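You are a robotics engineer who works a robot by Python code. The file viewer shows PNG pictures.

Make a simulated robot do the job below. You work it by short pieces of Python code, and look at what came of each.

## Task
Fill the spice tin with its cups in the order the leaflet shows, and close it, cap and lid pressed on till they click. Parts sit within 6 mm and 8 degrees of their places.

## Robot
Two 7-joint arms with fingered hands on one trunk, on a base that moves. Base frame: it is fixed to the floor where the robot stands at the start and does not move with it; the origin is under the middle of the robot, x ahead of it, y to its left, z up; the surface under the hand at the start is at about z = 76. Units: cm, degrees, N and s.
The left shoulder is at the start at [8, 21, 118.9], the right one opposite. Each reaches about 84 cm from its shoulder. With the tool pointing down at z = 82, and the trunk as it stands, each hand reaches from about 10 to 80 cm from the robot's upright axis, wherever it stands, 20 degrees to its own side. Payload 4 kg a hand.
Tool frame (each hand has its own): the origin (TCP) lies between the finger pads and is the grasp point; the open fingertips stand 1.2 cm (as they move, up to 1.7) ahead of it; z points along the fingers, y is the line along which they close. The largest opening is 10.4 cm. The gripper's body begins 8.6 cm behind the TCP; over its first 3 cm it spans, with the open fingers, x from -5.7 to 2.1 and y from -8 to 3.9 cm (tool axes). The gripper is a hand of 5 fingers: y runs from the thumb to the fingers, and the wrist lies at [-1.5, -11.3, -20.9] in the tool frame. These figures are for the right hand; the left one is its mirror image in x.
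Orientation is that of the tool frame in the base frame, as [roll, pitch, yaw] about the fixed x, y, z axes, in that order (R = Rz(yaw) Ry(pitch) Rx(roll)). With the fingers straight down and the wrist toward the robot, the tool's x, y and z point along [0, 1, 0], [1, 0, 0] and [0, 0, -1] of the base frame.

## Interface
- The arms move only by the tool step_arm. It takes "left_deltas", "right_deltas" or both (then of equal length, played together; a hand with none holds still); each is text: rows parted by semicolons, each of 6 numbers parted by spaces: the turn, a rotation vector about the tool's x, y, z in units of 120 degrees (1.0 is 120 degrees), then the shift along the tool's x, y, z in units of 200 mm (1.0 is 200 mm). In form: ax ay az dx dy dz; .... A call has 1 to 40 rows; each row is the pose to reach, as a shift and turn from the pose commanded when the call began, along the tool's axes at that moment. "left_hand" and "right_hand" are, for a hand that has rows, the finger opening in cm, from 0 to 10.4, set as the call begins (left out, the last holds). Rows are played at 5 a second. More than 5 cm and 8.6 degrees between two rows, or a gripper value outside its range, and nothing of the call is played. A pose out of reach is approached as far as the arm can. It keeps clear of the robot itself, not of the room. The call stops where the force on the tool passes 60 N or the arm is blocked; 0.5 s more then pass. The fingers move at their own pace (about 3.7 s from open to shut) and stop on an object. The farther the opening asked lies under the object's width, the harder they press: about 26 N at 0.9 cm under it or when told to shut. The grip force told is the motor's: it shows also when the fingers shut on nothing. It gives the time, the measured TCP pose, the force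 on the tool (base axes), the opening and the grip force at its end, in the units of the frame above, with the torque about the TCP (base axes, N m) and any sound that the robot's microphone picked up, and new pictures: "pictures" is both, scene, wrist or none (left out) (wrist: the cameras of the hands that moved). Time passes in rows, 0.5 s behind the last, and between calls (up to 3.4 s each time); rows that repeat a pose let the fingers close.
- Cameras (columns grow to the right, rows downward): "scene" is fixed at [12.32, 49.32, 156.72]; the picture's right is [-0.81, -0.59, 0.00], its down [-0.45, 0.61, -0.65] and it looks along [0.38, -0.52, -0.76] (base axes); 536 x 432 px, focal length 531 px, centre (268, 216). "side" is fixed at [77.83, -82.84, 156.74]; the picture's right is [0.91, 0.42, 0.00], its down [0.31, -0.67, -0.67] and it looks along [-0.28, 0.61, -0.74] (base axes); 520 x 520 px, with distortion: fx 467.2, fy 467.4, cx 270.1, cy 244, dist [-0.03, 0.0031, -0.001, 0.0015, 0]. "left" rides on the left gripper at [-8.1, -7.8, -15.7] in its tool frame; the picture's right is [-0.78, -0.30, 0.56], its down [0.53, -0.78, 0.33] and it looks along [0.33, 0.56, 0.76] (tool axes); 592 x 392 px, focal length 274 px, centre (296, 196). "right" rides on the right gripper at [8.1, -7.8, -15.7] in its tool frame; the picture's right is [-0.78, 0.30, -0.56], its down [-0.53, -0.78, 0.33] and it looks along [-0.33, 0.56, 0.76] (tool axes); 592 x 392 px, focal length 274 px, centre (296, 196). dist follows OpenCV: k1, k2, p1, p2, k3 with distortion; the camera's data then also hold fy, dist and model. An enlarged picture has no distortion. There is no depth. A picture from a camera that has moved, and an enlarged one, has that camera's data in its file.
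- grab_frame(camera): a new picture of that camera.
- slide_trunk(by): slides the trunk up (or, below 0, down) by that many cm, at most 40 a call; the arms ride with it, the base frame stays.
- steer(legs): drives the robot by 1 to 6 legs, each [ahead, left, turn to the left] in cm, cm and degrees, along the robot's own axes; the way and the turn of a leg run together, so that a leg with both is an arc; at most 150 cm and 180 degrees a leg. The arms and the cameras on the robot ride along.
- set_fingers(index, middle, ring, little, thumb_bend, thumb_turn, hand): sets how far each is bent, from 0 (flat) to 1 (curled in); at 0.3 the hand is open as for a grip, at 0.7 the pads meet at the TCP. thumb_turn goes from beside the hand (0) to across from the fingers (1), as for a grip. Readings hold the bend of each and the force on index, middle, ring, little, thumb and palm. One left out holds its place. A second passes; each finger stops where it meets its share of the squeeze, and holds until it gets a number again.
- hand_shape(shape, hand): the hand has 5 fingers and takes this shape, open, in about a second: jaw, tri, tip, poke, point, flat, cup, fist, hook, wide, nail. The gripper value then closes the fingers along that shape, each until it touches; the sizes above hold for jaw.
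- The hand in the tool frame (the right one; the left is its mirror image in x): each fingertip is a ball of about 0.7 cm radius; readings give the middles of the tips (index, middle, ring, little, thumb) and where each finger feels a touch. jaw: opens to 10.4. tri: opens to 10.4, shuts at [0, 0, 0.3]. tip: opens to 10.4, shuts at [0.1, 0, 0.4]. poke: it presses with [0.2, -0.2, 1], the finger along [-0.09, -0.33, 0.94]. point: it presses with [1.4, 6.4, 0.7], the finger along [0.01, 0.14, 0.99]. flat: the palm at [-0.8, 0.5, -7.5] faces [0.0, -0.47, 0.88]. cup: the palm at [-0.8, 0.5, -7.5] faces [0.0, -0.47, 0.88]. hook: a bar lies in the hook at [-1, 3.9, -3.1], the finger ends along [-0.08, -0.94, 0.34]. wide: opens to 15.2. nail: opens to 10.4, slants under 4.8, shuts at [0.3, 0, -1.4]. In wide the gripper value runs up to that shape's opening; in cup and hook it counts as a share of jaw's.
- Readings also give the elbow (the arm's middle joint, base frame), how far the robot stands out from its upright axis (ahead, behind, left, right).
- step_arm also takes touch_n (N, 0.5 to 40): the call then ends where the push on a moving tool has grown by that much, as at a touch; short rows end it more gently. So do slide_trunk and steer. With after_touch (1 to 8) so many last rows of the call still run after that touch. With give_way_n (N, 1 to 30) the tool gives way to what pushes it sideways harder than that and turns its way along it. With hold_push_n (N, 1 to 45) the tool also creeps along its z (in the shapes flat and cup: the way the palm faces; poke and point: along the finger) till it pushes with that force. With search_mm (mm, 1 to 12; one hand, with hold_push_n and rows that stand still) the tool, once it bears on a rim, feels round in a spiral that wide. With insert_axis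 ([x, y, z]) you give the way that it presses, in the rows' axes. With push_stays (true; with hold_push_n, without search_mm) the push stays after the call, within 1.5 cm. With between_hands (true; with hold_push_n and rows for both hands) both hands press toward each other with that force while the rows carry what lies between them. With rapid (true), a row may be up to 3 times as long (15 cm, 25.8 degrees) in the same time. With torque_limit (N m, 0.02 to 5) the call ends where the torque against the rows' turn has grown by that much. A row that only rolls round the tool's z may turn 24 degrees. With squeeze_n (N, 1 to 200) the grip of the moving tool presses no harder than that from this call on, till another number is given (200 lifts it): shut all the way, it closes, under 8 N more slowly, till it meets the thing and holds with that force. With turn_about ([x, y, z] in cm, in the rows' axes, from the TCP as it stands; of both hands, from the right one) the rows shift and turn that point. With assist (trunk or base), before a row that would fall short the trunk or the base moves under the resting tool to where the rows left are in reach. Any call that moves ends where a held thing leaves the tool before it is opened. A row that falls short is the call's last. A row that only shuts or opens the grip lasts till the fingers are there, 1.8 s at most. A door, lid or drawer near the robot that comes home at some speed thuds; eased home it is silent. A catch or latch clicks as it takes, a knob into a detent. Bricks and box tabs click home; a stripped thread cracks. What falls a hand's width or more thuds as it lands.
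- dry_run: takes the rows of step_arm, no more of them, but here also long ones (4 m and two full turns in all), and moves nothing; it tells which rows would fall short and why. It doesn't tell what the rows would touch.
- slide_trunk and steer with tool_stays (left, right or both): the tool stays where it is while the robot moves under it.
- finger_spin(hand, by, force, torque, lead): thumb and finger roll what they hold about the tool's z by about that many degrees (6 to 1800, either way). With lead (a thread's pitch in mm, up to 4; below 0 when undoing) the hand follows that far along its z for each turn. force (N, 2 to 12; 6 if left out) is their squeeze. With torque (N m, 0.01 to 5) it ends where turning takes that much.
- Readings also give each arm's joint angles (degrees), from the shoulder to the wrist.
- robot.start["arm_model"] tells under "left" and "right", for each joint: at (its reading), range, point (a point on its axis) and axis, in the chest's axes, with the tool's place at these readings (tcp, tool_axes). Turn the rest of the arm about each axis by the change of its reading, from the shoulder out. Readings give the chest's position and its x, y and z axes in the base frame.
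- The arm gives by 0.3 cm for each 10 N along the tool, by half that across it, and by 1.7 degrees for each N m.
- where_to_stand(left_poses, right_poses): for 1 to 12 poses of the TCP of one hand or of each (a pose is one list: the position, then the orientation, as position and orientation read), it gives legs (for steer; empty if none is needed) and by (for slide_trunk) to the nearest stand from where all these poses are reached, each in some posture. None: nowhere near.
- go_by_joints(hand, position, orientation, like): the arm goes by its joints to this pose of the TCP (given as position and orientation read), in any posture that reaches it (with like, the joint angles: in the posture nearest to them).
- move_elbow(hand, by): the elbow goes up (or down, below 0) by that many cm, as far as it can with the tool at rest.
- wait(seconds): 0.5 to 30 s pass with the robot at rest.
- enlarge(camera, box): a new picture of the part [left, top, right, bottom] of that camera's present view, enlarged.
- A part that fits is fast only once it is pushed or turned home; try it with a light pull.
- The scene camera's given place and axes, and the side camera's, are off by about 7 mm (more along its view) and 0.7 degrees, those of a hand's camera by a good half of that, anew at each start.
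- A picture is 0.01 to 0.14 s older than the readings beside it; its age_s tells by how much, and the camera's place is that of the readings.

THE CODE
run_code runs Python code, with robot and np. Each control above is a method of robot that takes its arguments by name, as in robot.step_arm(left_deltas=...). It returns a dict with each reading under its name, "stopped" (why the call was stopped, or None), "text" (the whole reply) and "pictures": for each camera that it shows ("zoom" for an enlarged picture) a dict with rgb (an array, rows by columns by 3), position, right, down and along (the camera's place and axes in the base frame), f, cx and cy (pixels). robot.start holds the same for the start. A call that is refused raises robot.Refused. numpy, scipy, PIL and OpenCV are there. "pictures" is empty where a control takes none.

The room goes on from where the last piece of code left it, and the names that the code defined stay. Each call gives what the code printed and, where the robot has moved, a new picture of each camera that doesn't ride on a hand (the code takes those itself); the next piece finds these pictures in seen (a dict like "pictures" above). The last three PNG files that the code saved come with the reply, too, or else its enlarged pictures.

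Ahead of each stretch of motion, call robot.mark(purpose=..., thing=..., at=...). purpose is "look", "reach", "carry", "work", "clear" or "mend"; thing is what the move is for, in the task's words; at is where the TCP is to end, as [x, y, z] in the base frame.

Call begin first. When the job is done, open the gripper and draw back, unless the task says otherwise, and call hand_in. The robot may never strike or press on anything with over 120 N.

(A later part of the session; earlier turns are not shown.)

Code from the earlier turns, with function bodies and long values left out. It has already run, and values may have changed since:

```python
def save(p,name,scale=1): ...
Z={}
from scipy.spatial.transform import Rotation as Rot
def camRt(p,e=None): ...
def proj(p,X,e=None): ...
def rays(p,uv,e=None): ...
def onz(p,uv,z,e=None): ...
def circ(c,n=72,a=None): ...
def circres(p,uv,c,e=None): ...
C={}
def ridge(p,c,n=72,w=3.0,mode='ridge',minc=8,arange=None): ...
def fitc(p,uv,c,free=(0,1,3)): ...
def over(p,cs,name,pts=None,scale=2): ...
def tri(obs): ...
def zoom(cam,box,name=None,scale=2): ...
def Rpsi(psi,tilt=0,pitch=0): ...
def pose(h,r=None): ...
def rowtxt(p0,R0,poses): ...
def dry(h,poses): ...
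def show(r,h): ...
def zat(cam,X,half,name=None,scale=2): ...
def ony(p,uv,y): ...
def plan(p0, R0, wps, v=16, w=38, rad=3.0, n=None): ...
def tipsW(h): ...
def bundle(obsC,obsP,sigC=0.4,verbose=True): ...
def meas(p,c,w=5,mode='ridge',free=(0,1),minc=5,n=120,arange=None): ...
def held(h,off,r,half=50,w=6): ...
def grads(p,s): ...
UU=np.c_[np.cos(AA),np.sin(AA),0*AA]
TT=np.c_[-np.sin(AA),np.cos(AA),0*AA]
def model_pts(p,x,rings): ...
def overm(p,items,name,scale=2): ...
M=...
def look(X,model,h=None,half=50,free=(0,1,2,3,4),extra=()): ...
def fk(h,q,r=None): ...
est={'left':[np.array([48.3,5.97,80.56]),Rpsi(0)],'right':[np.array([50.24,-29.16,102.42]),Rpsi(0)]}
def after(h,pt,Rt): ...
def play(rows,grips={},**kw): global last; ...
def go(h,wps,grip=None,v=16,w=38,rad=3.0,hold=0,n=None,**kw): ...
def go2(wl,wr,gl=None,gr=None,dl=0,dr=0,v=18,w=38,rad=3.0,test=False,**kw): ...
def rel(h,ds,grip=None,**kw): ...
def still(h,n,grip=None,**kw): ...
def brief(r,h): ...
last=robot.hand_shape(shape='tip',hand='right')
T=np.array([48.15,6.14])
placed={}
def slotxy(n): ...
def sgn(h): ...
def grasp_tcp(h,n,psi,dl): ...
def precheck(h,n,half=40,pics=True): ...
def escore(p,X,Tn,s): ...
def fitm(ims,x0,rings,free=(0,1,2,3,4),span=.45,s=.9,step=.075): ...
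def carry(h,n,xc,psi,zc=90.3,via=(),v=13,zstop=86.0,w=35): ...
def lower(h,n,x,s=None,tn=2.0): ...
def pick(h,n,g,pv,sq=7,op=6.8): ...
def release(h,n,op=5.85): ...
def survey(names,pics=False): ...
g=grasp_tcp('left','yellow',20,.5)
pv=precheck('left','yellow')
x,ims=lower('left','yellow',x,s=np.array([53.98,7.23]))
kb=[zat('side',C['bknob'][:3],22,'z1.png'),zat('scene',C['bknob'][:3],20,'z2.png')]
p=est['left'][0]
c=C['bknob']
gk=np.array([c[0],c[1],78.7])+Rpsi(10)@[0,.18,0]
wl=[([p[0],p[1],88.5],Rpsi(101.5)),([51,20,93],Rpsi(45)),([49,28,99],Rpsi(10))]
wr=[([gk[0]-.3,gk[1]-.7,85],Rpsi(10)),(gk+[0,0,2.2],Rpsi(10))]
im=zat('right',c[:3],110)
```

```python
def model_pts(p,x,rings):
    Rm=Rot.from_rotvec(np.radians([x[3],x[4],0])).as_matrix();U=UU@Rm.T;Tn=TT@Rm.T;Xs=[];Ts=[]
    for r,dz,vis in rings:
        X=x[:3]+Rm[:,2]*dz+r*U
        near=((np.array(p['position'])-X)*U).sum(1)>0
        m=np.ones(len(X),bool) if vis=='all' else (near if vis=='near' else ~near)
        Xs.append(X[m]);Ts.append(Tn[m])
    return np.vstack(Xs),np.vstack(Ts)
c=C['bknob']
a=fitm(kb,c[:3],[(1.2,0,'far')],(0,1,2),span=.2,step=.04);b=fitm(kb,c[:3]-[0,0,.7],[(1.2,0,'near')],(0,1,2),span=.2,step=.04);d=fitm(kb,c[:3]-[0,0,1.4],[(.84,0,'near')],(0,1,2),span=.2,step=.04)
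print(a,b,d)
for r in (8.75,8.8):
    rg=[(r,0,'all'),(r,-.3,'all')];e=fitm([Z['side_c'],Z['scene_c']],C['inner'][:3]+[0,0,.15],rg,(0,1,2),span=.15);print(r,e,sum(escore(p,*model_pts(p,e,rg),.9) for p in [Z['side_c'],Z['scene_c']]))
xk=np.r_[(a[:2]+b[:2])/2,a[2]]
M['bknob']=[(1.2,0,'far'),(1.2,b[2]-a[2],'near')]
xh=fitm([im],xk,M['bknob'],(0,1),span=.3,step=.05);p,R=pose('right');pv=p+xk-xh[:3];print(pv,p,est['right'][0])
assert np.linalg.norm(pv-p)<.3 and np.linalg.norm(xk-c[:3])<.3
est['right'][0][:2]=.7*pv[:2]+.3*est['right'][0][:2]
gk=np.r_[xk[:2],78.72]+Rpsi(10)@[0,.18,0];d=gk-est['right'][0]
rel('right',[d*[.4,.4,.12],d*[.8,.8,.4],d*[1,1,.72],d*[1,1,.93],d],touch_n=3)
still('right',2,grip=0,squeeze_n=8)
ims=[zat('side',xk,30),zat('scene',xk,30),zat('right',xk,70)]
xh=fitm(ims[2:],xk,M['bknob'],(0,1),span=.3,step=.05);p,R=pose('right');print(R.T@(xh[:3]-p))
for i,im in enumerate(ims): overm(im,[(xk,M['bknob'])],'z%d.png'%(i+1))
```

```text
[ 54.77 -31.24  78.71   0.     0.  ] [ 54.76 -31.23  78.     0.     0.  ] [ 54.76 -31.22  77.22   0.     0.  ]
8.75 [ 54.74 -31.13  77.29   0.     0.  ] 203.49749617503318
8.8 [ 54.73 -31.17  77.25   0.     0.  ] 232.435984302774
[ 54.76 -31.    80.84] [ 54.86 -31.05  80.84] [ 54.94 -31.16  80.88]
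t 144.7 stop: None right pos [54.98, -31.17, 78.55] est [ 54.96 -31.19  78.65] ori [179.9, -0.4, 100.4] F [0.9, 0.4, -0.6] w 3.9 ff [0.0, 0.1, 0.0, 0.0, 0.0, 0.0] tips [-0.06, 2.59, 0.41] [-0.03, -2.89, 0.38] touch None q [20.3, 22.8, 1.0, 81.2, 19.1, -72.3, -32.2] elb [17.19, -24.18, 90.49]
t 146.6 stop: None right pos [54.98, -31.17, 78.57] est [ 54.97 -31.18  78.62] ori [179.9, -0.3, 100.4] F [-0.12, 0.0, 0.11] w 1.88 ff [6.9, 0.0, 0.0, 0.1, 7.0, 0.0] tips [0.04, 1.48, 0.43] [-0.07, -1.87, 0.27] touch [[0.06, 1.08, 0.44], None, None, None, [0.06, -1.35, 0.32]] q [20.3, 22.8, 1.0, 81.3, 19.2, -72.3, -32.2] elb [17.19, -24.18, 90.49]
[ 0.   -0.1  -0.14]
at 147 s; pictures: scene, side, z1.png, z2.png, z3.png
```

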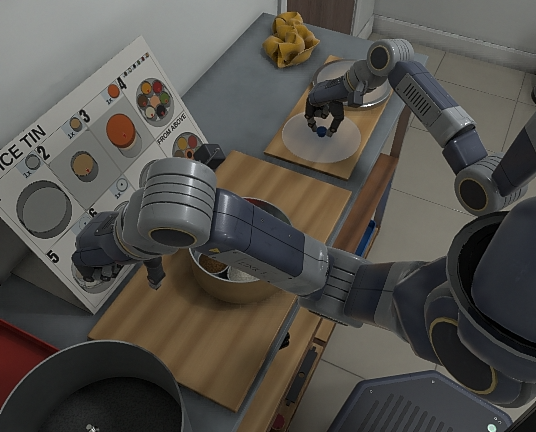

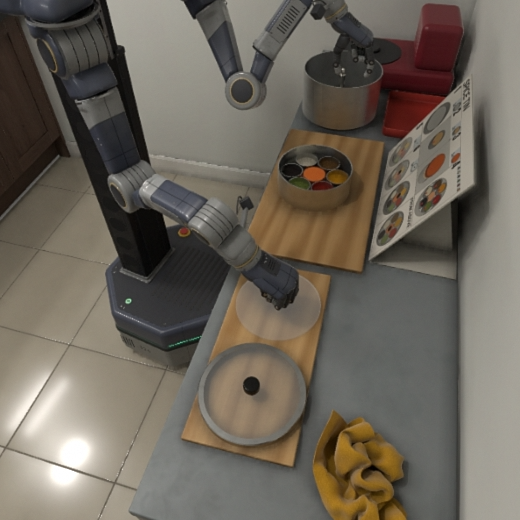

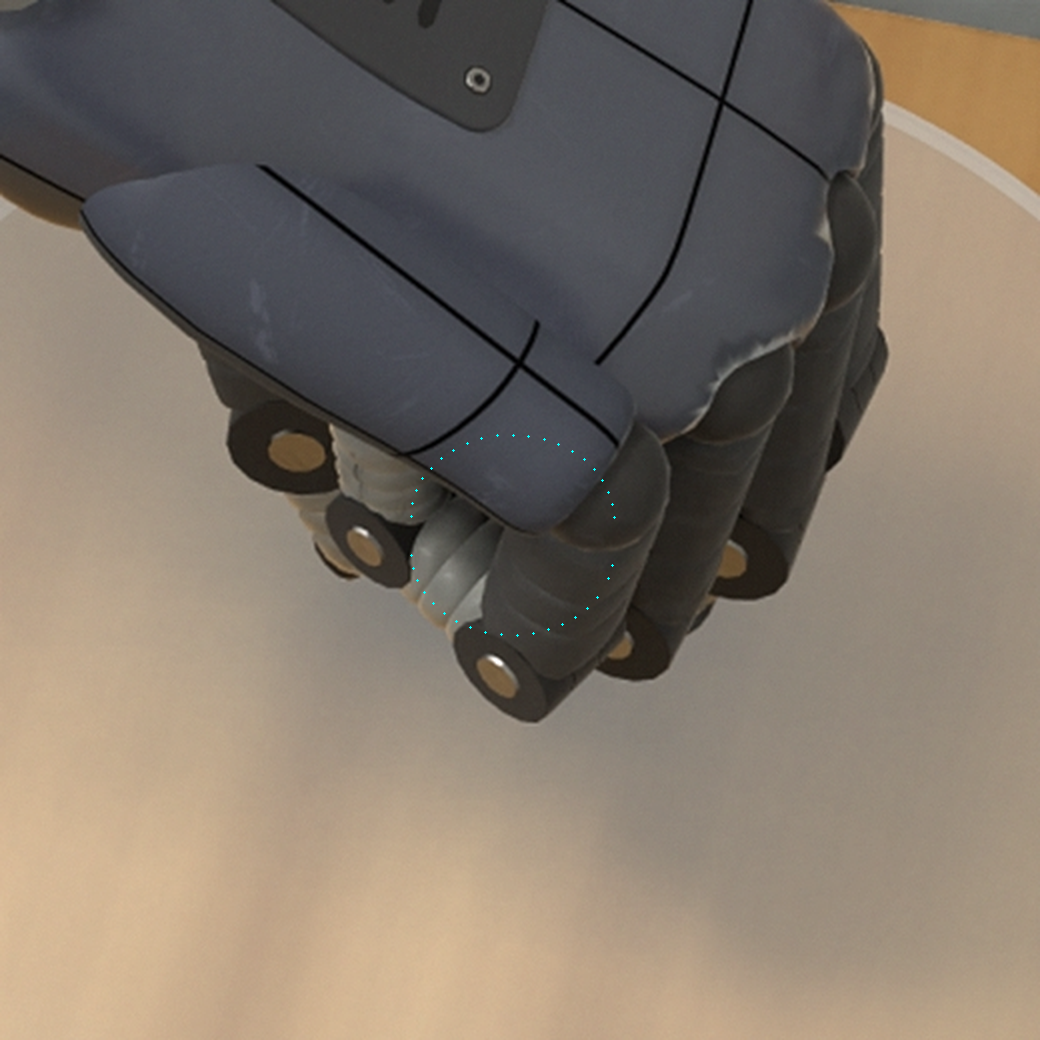

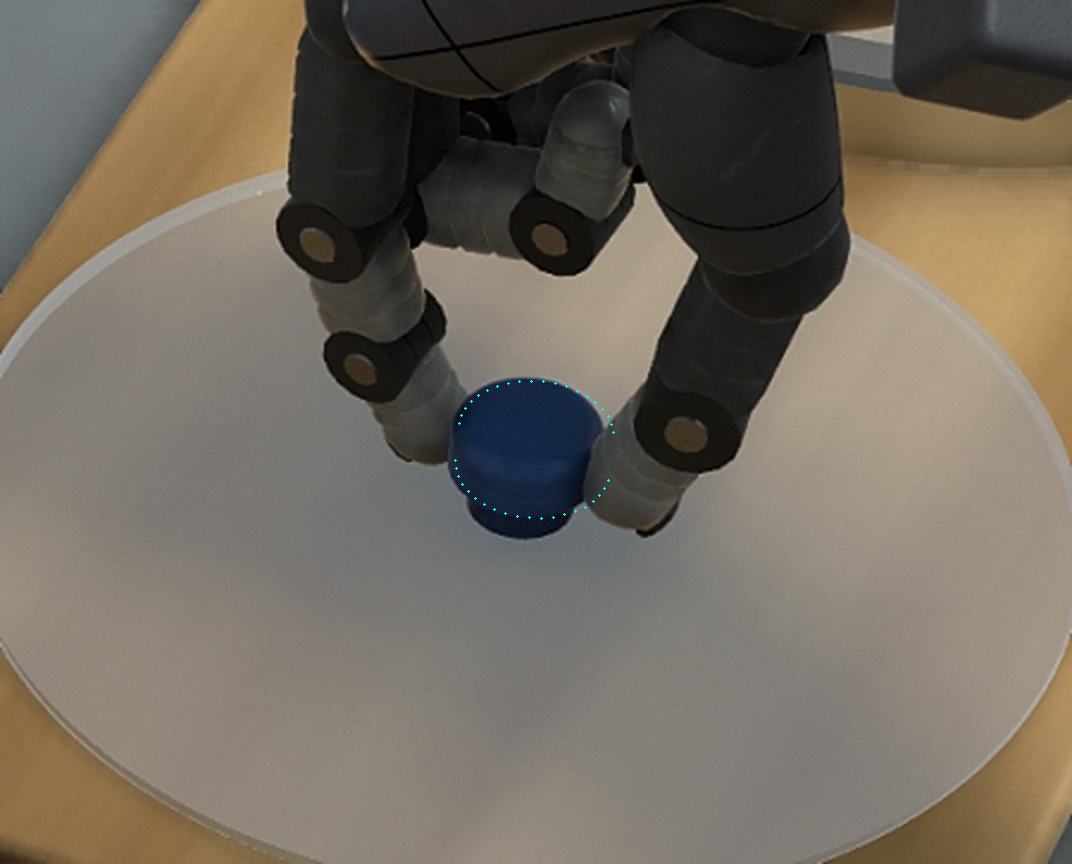

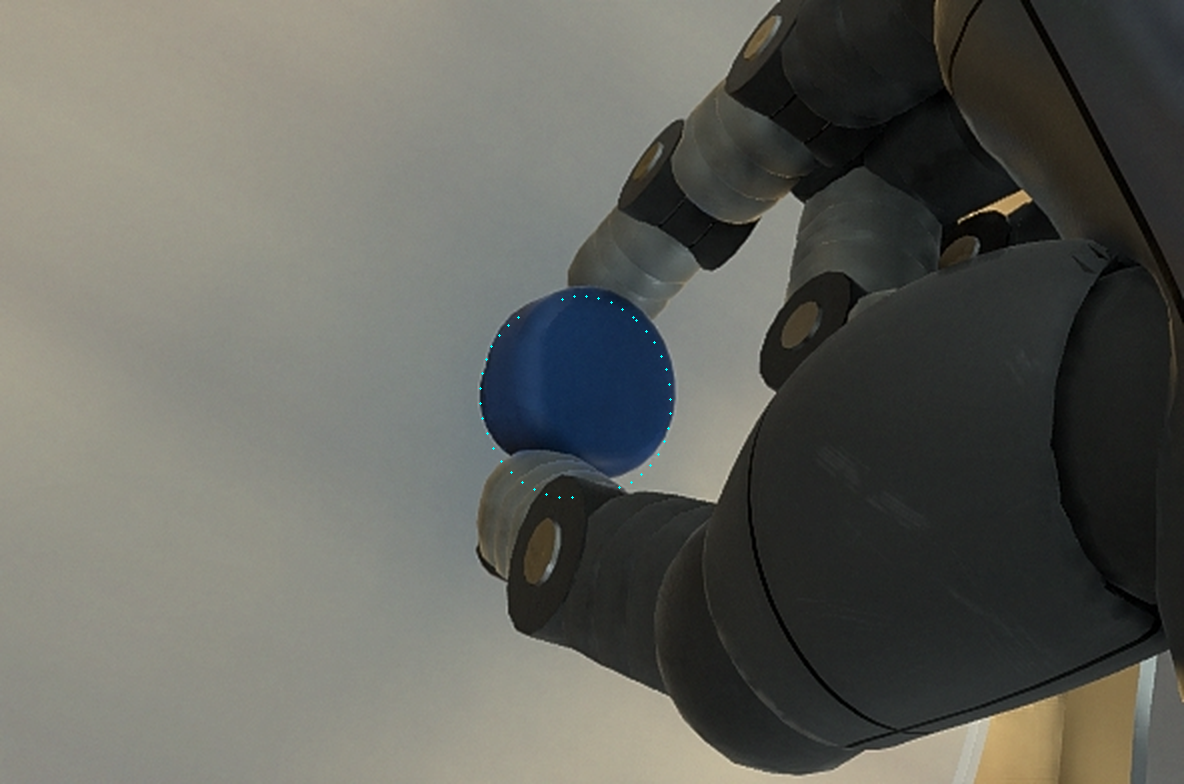

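```python
p=est['right'][0];R=Rpsi(10);tg=np.r_[T,86.4]+R@[0,.15,0]
robot.mark(purpose='carry',thing='inner lid',at=[tg[0],tg[1],83.3])
go2([([43,48,101],Rpsi(20))],[([p[0],p[1],89.5],R),([tg[0],tg[1],89.5],R),(tg,R)],v=14,rad=3)
M['inner']=[(8.8,0,'all'),(8.8,-.3,'all')]
x,ims=look(np.r_[T,85.1],'inner','right',half=45,extra=[(C['tin'][:3],M['tin'])])
```

```text
t 152.1 stop: None left pos [42.92, 48.04, 100.79] est [ 42.97  48.02 100.92] ori [179.9, 0.4, 110.1] F [0.3, 0.6, 1.1] w 5.73 ff [0.0, 0.0, 0.0, 0.1, 0.1, 0.0] tips [-0.02, 3.67, 0.45] [-0.03, -3.75, 0.28] touch None q [11.3, 55.2, 47.2, 103.5, -18.0, -111.4, -46.2] elb [31.59, 24.13, 100.8]
t 152.1 stop: None right pos [48.21, 5.99, 86.6] est [48.26  6.1  86.48] ori [179.9, -0.3, 100.4] F [0.1, 0.8, 0.8] w 1.85 ff [6.6, 0.0, 0.1, 0.0, 6.8, 0.0] tips [0.04, 1.48, 0.43] [-0.07, -1.87, 0.27] touch [[0.1, 1.11, 0.6], None, None, None, [0.14, -1.27, 0.38]] q [-23.6, 28.5, -20.4, 91.7, -10.1, -87.0, 31.9] elb [19.77, -16.45, 91.68]
inner fixed cams [48.1   6.07 85.11 -0.69  0.23]
   hand cam [48.    5.95 85.11 -0.69  0.23] tool [ 0.09 -0.1   1.49] [-0.01 -0.21  1.49]
at 152 s; pictures: scene, side, z1.png, z2.png, z3.png
```

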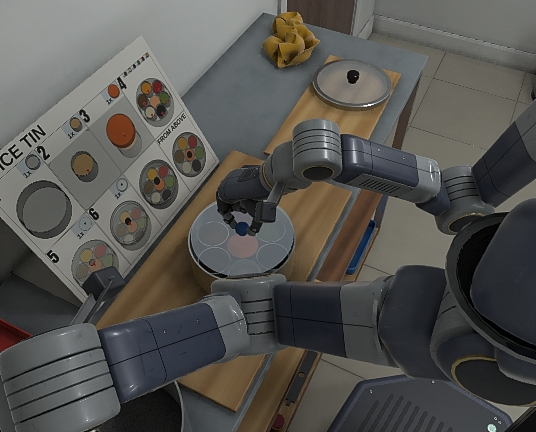

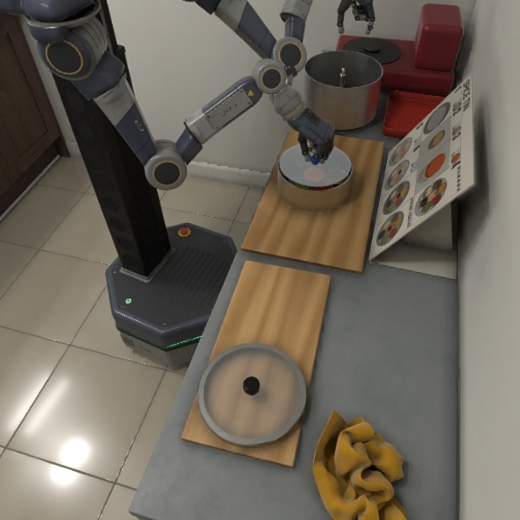

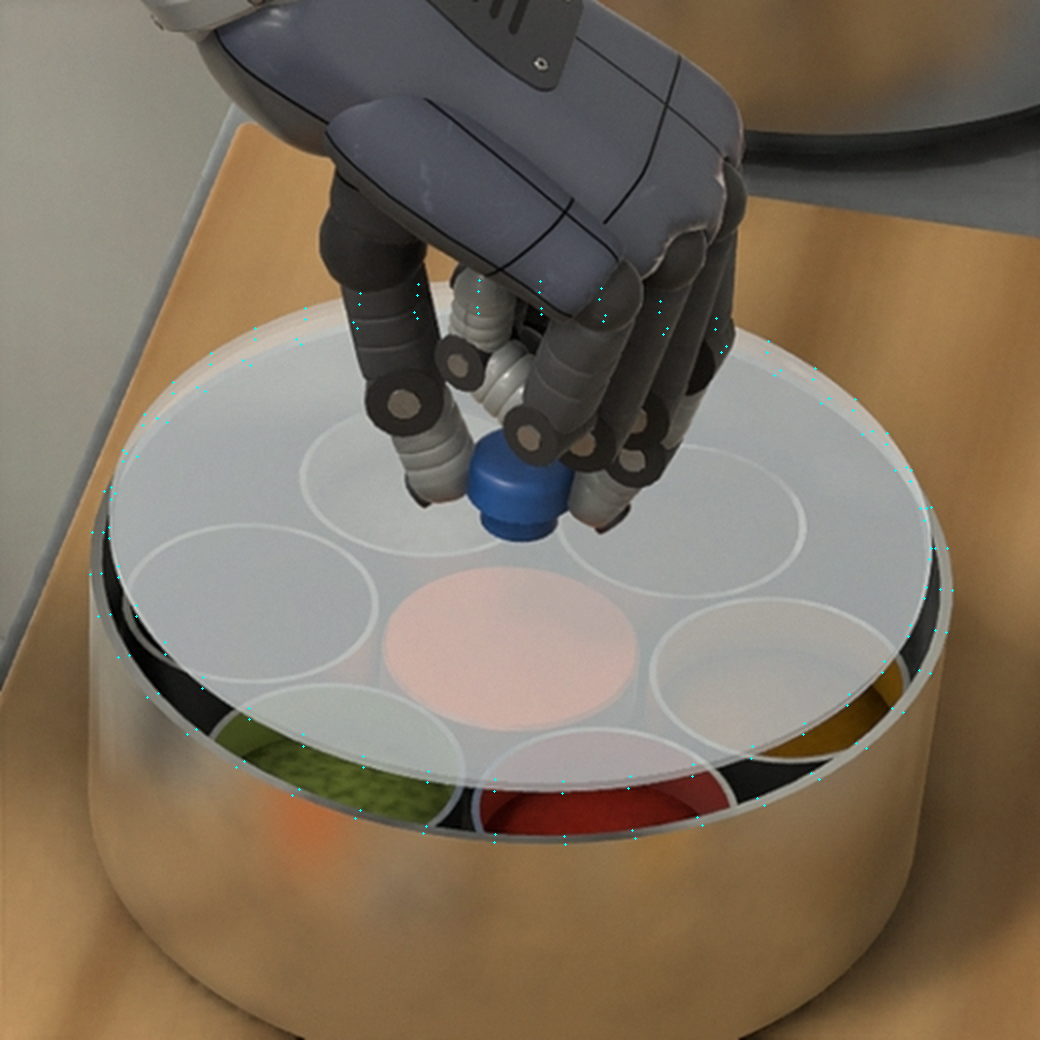

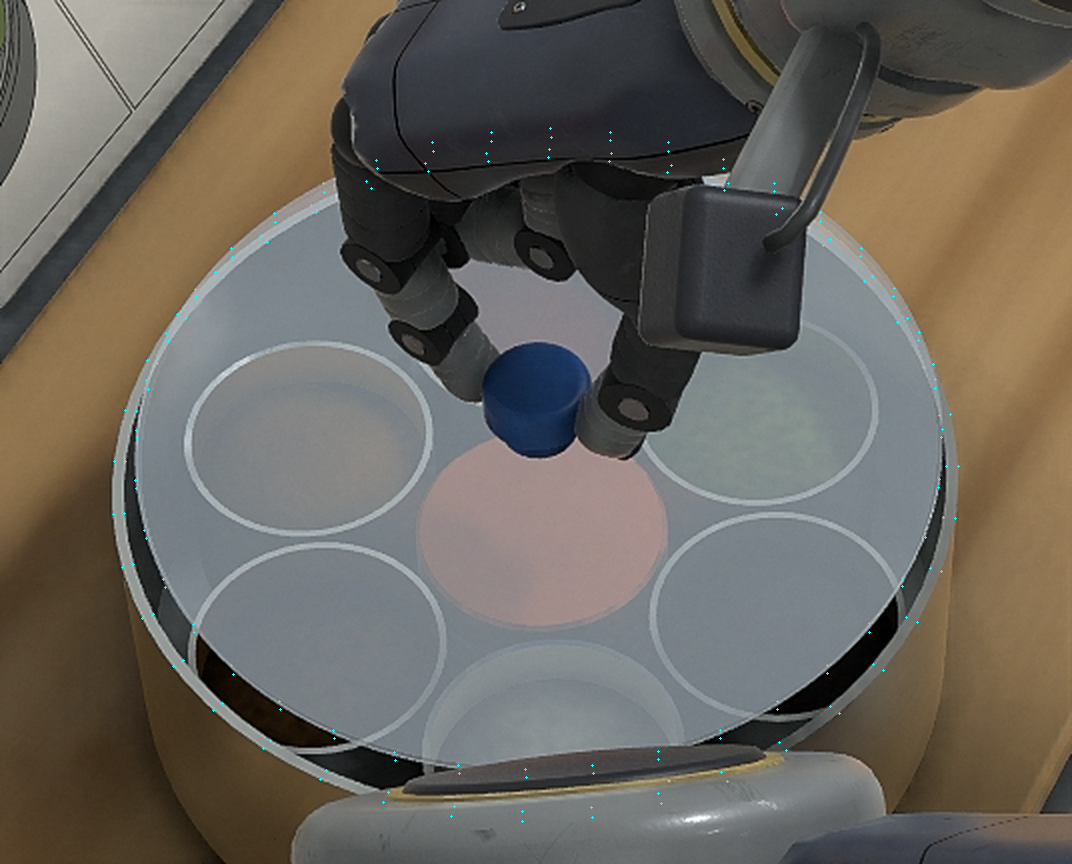

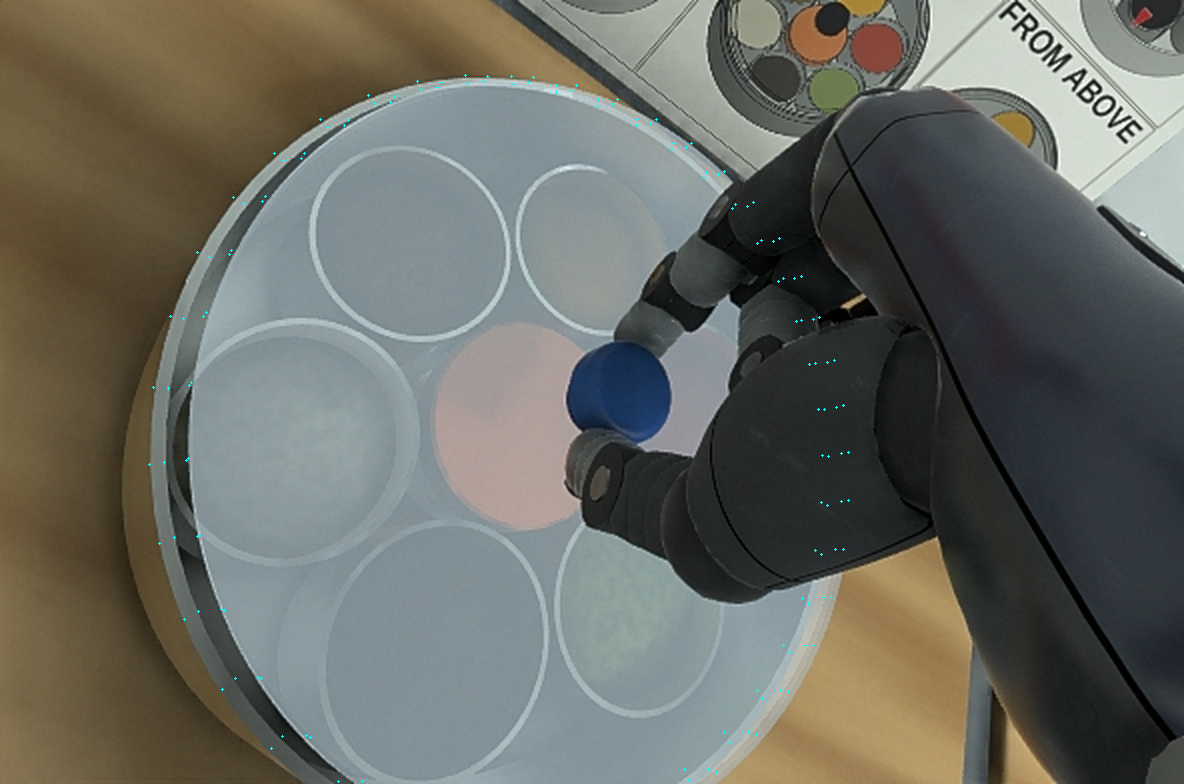

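```python
D=3.08;zs=[.25,.55,.9,1.3,1.75,2.2,2.55,D-.3,D-.15,D-.03,D+.09,D+.21,D+.33]
rel('right',[(.06,.06,-z) for z in zs],touch_n=2)
x,ims=look(np.r_[T,82.03],'inner','right',half=45)
print(fitm(ims[:2],np.r_[T,83.45],M['bknob'],(0,1,2)))
```

```text
t 155.2 stop: stopped in row 13 (right hand): the force on the tool changed by as much as was asked; the commanded pose now lies on the row's line, as far along as the tool got right pos [48.25, 6.06, 83.46] est [48.25  6.06 83.46] ori [179.9, -0.3, 100.4] F [0.3, 0.4, -0.2] w 1.85 ff [6.9, 0.0, 0.0, 0.0, 6.9, 0.1] tips [0.04, 1.48, 0.43] [-0.07, -1.87, 0.27] touch [[0.16, 1.11, 0.52], None, None, None, [0.01, -1.3, 0.43]] q [-23.4, 25.5, -20.7, 89.0, -11.2, -81.6, 32.9] elb [18.45, -16.99, 91.24]
inner fixed cams [48.18  6.05 82.25  0.59  0.33]
   hand cam [48.1   6.2  82.25  0.59  0.33] tool [ 0.   -0.07  1.21] [ 0.16 -0.13  1.21]
[48.14  6.09 83.5   0.    0.  ]
at 155 s; pictures: scene, side, z1.png, z2.png, z3.png
```

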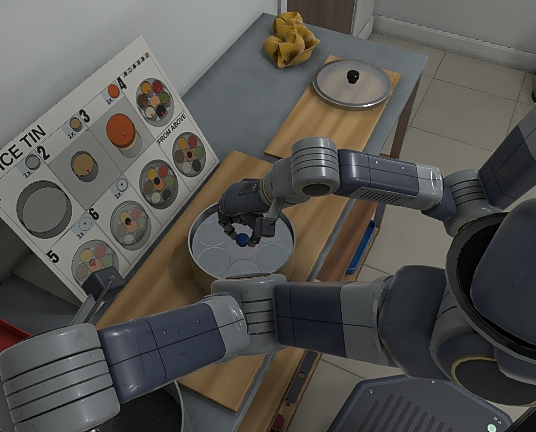

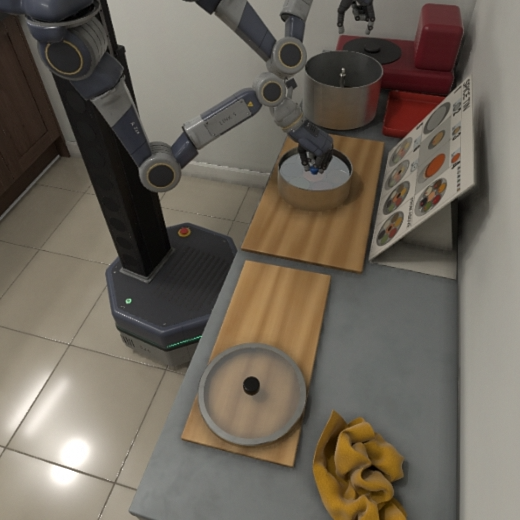

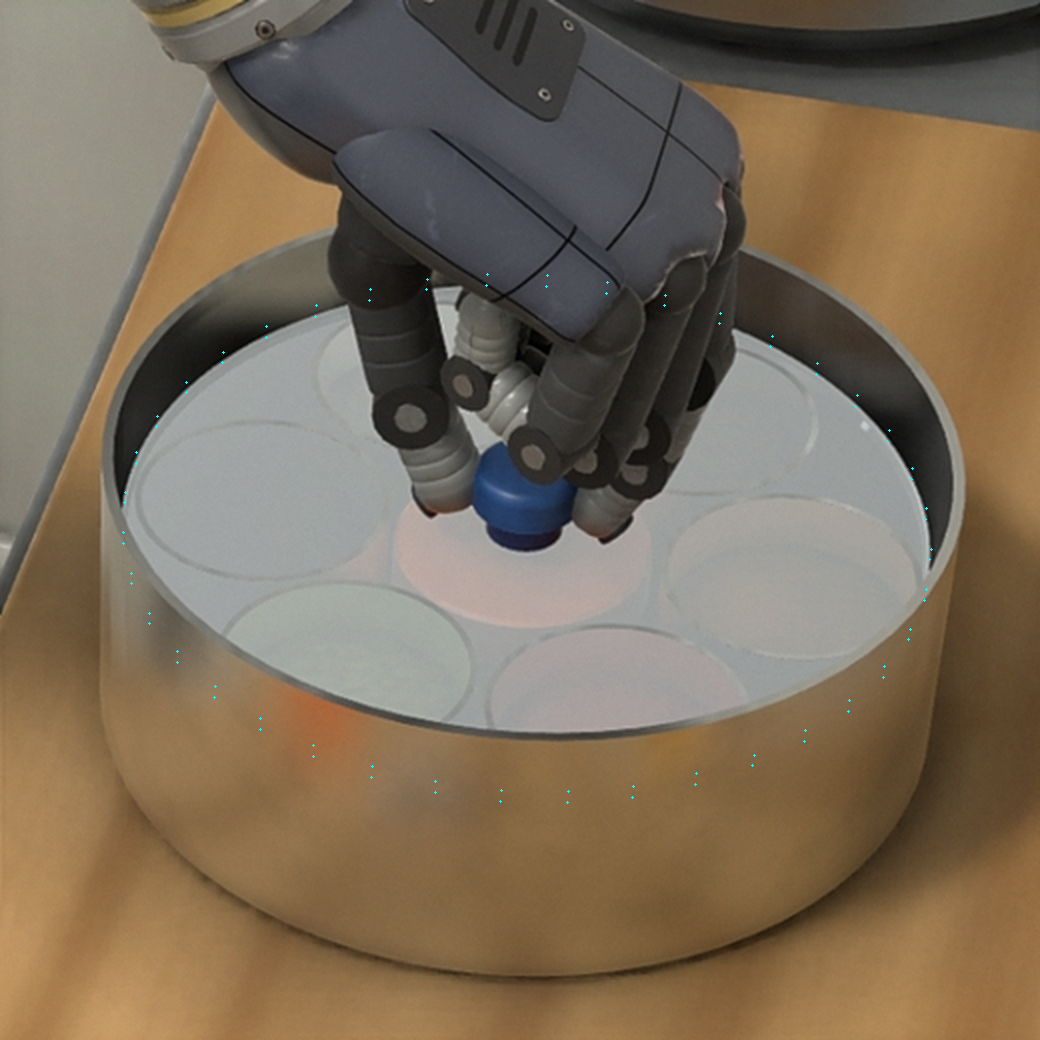

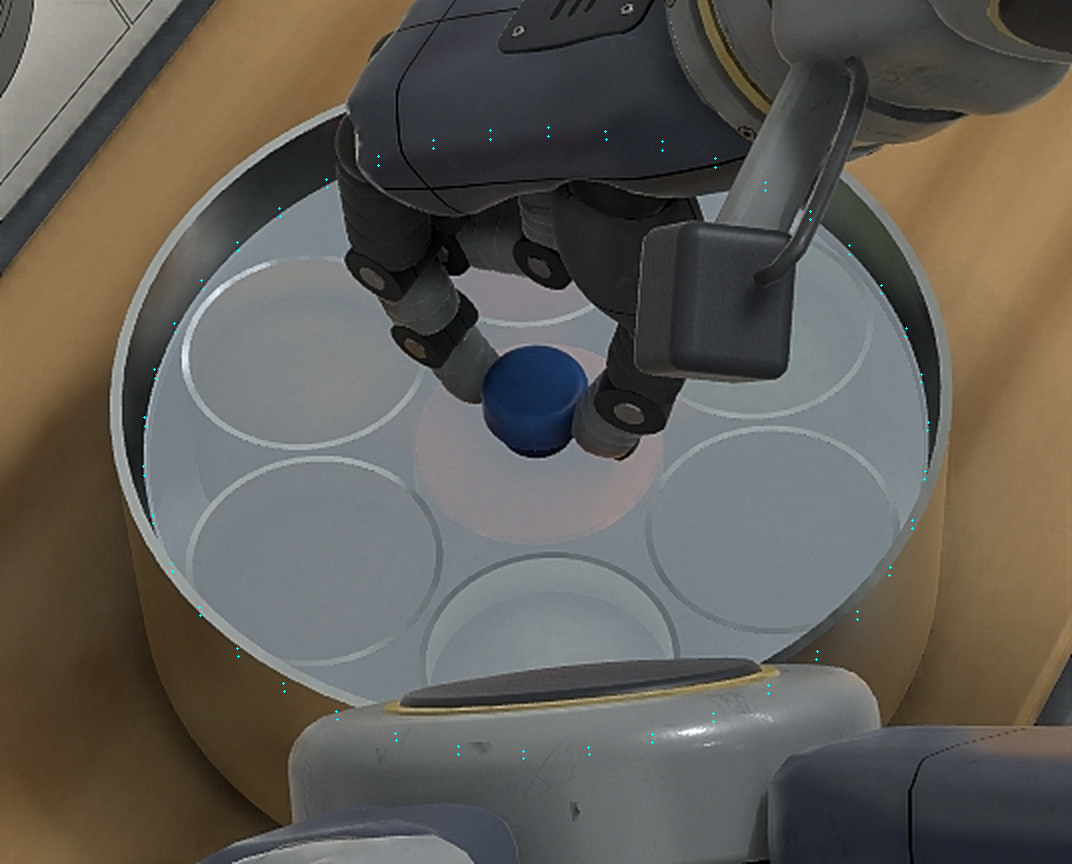

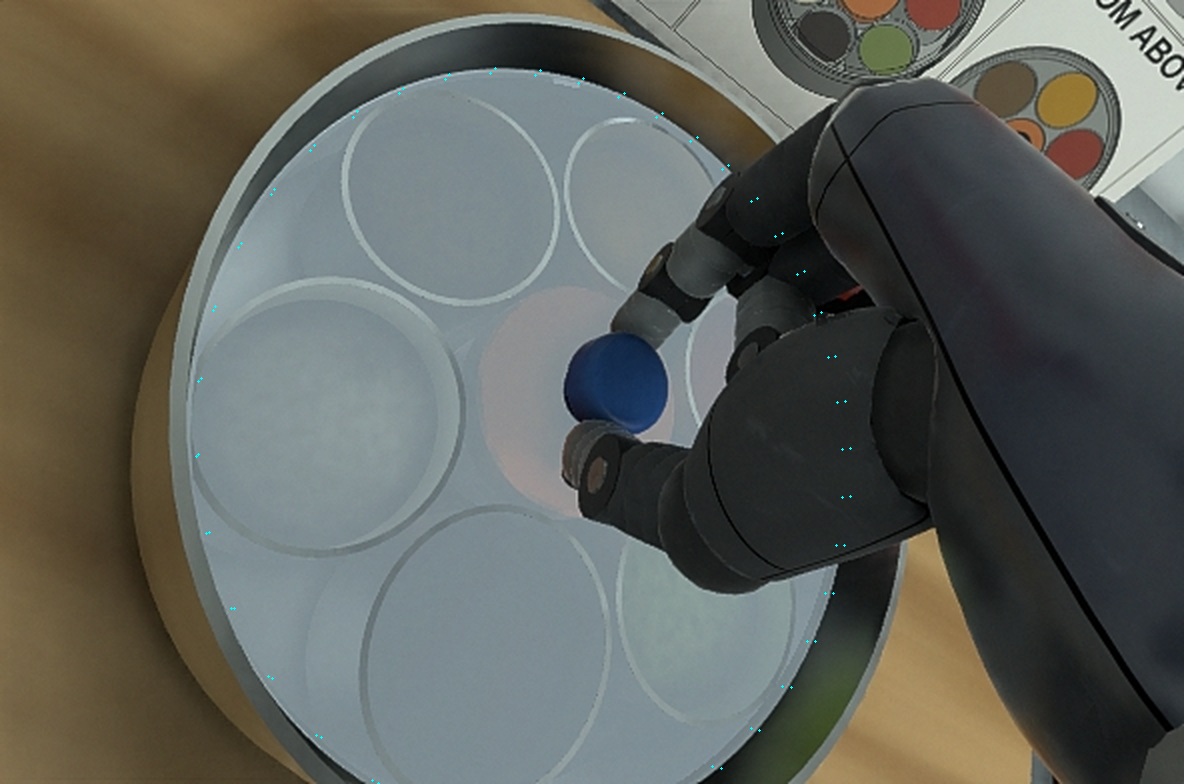

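```python
c=C['kknob']
kk=[zat('side',c[:3],26),zat('scene',c[:3],20)];kl=[zat('side',C['lid_in'][:3],62),zat('scene',C['lid_in'][:3],38)]
a=fitm(kk,c[:3],[(1.5,0,'far')],(0,1,2),span=.2,step=.04);b=fitm(kk,c[:3]-[0,0,1.15],[(1.5,0,'near')],(0,1,2),span=.2,step=.04);print(a,b)
xl=fitm(kl,C['lid_in'][:3],[(8.6,0,'all')],(0,1,2),span=.15);print(xl)
for vis in('far','near'):
    res=[]
    for r in np.arange(9.3,9.9,.03):
        for dz in np.arange(-1.8,.3,.04):
            res.append((round(sum(escore(p,*model_pts(p,xl,[(r,dz,vis)]),.9) for p in kl),1),round(r,2),round(dz,2)))
    res.sort(reverse=True);print(vis,np.array(res[:6]).tolist())
M['kknob']=[(1.5,0,'far'),(1.5,b[2]-a[2],'near')]
M['lid']=[(8.6,0,'all'),(9.6,-.05,'far'),(9.6,-1.35,'near')]
overm(kl[0],[(xl,M['lid']),(a,M['kknob'])],'z1.png');overm(kl[1],[(xl,M['lid']),(a,M['kknob'])],'z2.png');overm(kk[1],[(a,M['kknob'])],'z3.png')
xk=np.r_[(a[:2]+b[:2])/2,a[2]]
```

```text
[ 58.7  -51.09  80.63   0.     0.  ] [ 58.69 -51.07  79.54   0.     0.  ]
[ 58.68 -51.05  78.43   0.     0.  ]
far [[69.3, 9.48, 0.04], [69.2, 9.51, 0.0], [66.9, 9.45, 0.08], [66.5, 9.48, 0.0], [65.4, 9.48, 0.08], [65.2, 9.54, -0.04]]
near [[75.7, 9.66, -0.12], [74.7, 9.66, -0.16], [74.6, 9.63, -0.16], [73.9, 9.63, -0.2], [72.1, 9.69, -0.08], [71.6, 9.66, -0.08]]
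at 155 s; pictures: z1.png, z2.png, z3.png
```

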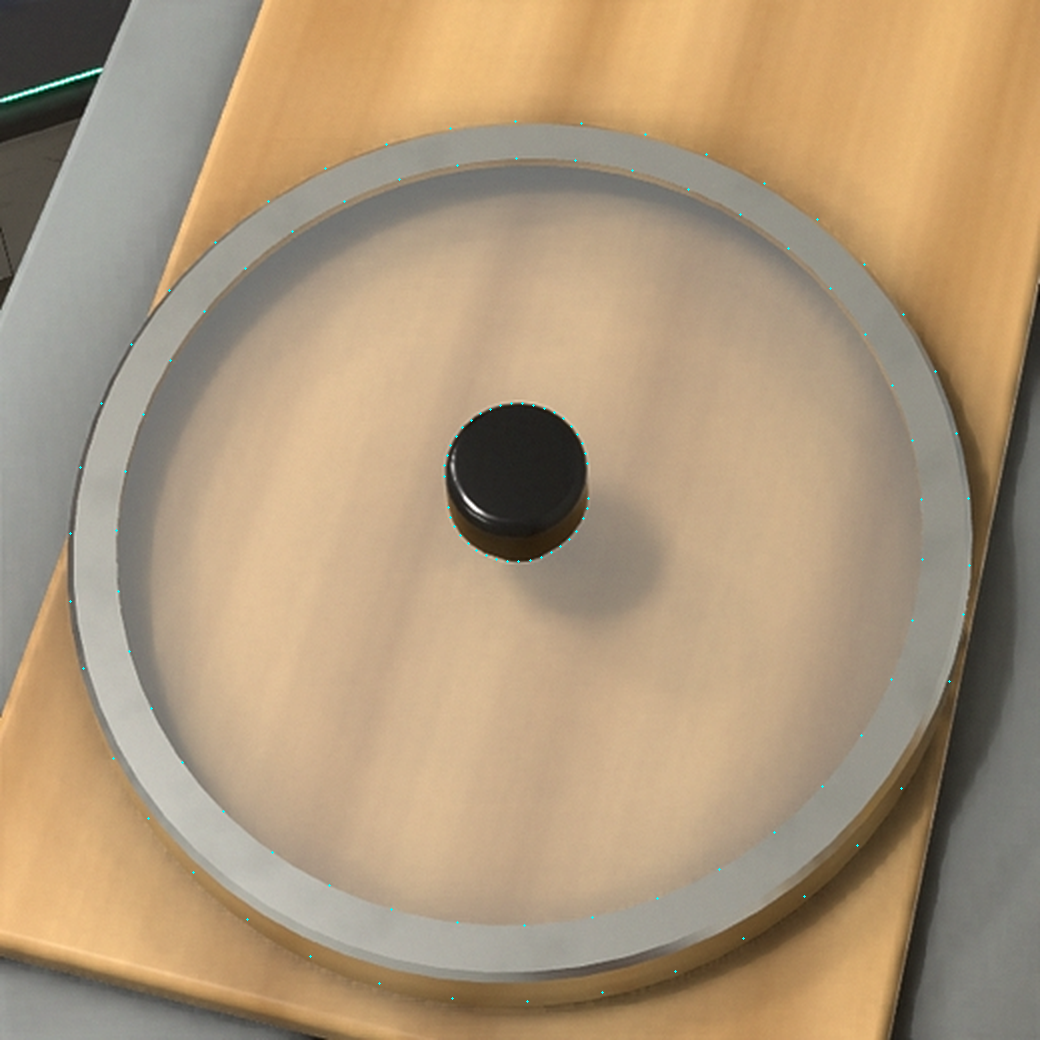

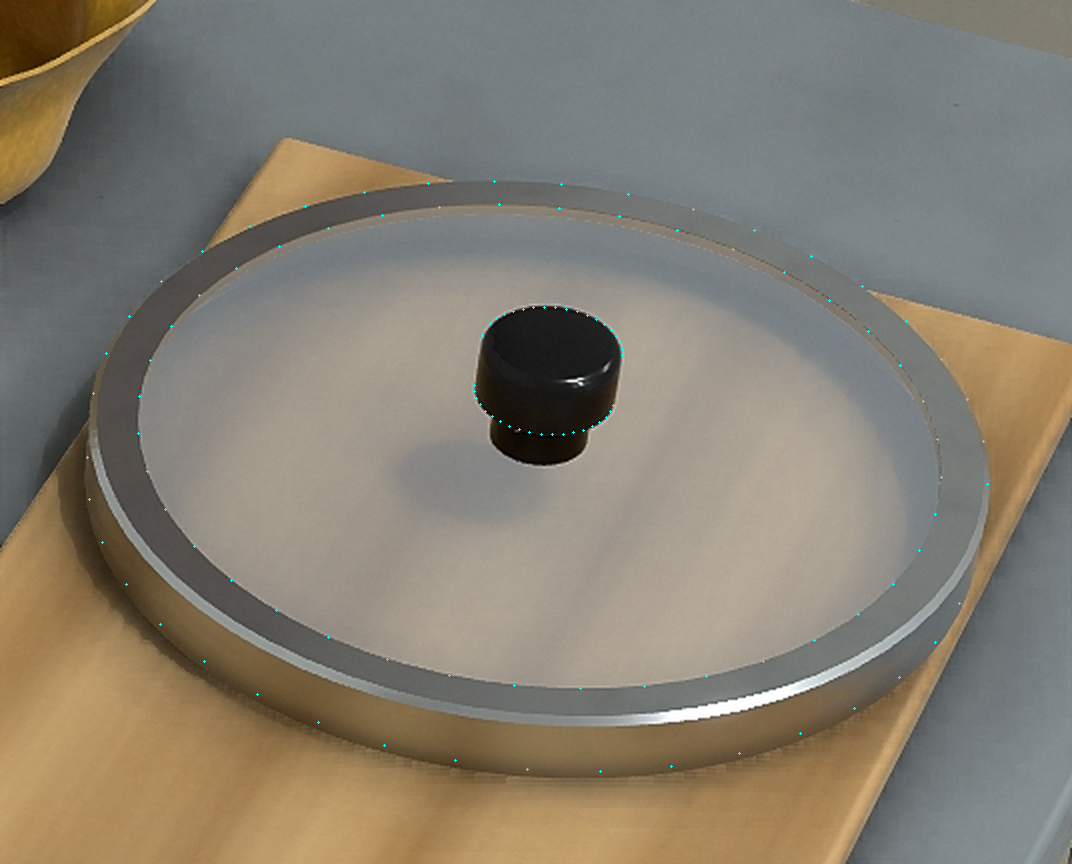

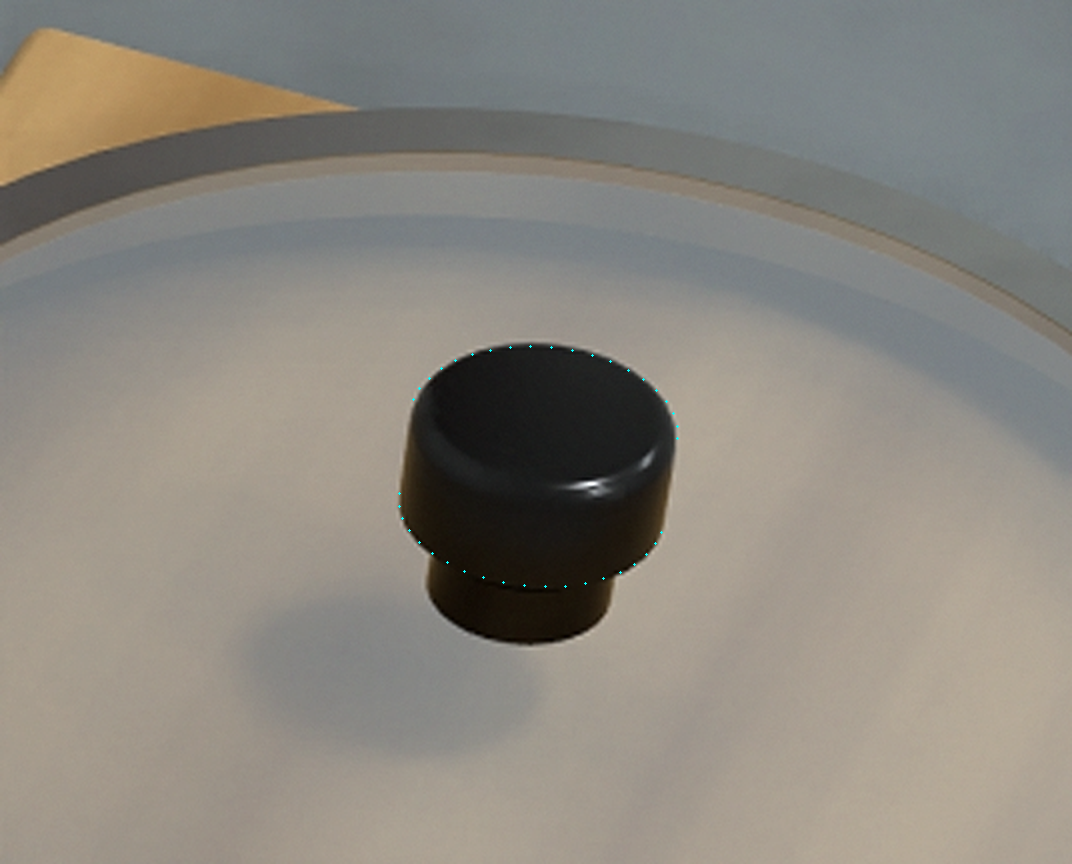

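```python
M['lid']=[(8.6,0,'all'),(9.5,0,'far'),(9.65,-.15,'near'),(9.65,-1.48,'near')]
p=est['right'][0];R=Rpsi(10)
robot.mark(purpose='clear',thing='inner lid',at=[p[0],p[1],89])
still('right',2,grip=3.0)
gk=np.r_[xk[:2],80.42]+R@[0,.16,0]
robot.mark(purpose='reach',thing='lid',at=list(gk))
go('right',[([p[0],p[1],89],R),([gk[0],gk[1]+.3,87.5],R),(gk+[0,0,2.4],R)],grip=4.4,v=17,rad=2.5)
im=zat('right',xk,90);xh=fitm([im],xk,M['kknob'],(0,1),span=.4,step=.05);p,_=pose('right');pv=p+xk-xh[:3];print(pv,p,est['right'][0])
survey(['brown','white','black','green','red','yellow'],pics=True)
overm(im,[(xh,M['kknob'])],'z3.png')
```

```text
t 156.8 stop: None right pos [48.25, 6.07, 83.46] est [48.25  6.06 83.46] ori [179.9, -0.3, 100.4] F [0.07, -0.15, 0.06] w 2.83 ff [0.0, 0.1, 0.0, 0.0, 0.0, 0.1] tips [0.01, 2.24, 0.43] [-0.04, -2.22, 0.35] touch None q [-23.4, 25.5, -20.7, 89.0, -11.2, -81.6, 32.9] elb [18.45, -16.99, 91.24]
t 162.6 stop: None right pos [59.04, -51.15, 82.62] est [ 58.92 -51.09  82.74] ori [179.9, -0.3, 100.4] F [0.2, 0.1, -0.6] w 4.28 ff [0.0, 0.0, 0.1, 0.1, 0.0, 0.1] tips [0.1, 2.92, 0.34] [0.0, -3.04, 0.32] touch None q [37.4, 52.4, 7.4, 42.9, 24.4, -73.0, -56.0] elb [26.13, -34.27, 98.95]
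[ 59.12 -51.09  82.62] [ 59.04 -51.15  82.62] [ 58.92 -51.09  82.74]
brown [50.02 11.66] err [-0.12 -0.09] r 5.83 phi 0.8
white [44.24 10.69] err [-0.04  0.02] r 5.99 phi 0.2
black [42.4  5. ] err [ 0.1  -0.06] r 5.86 phi 0.7
green [46.21  0.56] err [0.04 0.03] r 5.91 phi 0.3
red [52.03  1.56] err [ 0.02 -0.06] r 6.00 phi -0.2
yellow [53.92  7.31] err [-0.08  0.08] r 5.88 phi 0.9
cap [48.13  6.11 81.59  0.    0.  ] tin [48.17  6.14 83.91  0.    0.  ]
at 163 s; pictures: scene, side, z1.png, z2.png, z3.png
```

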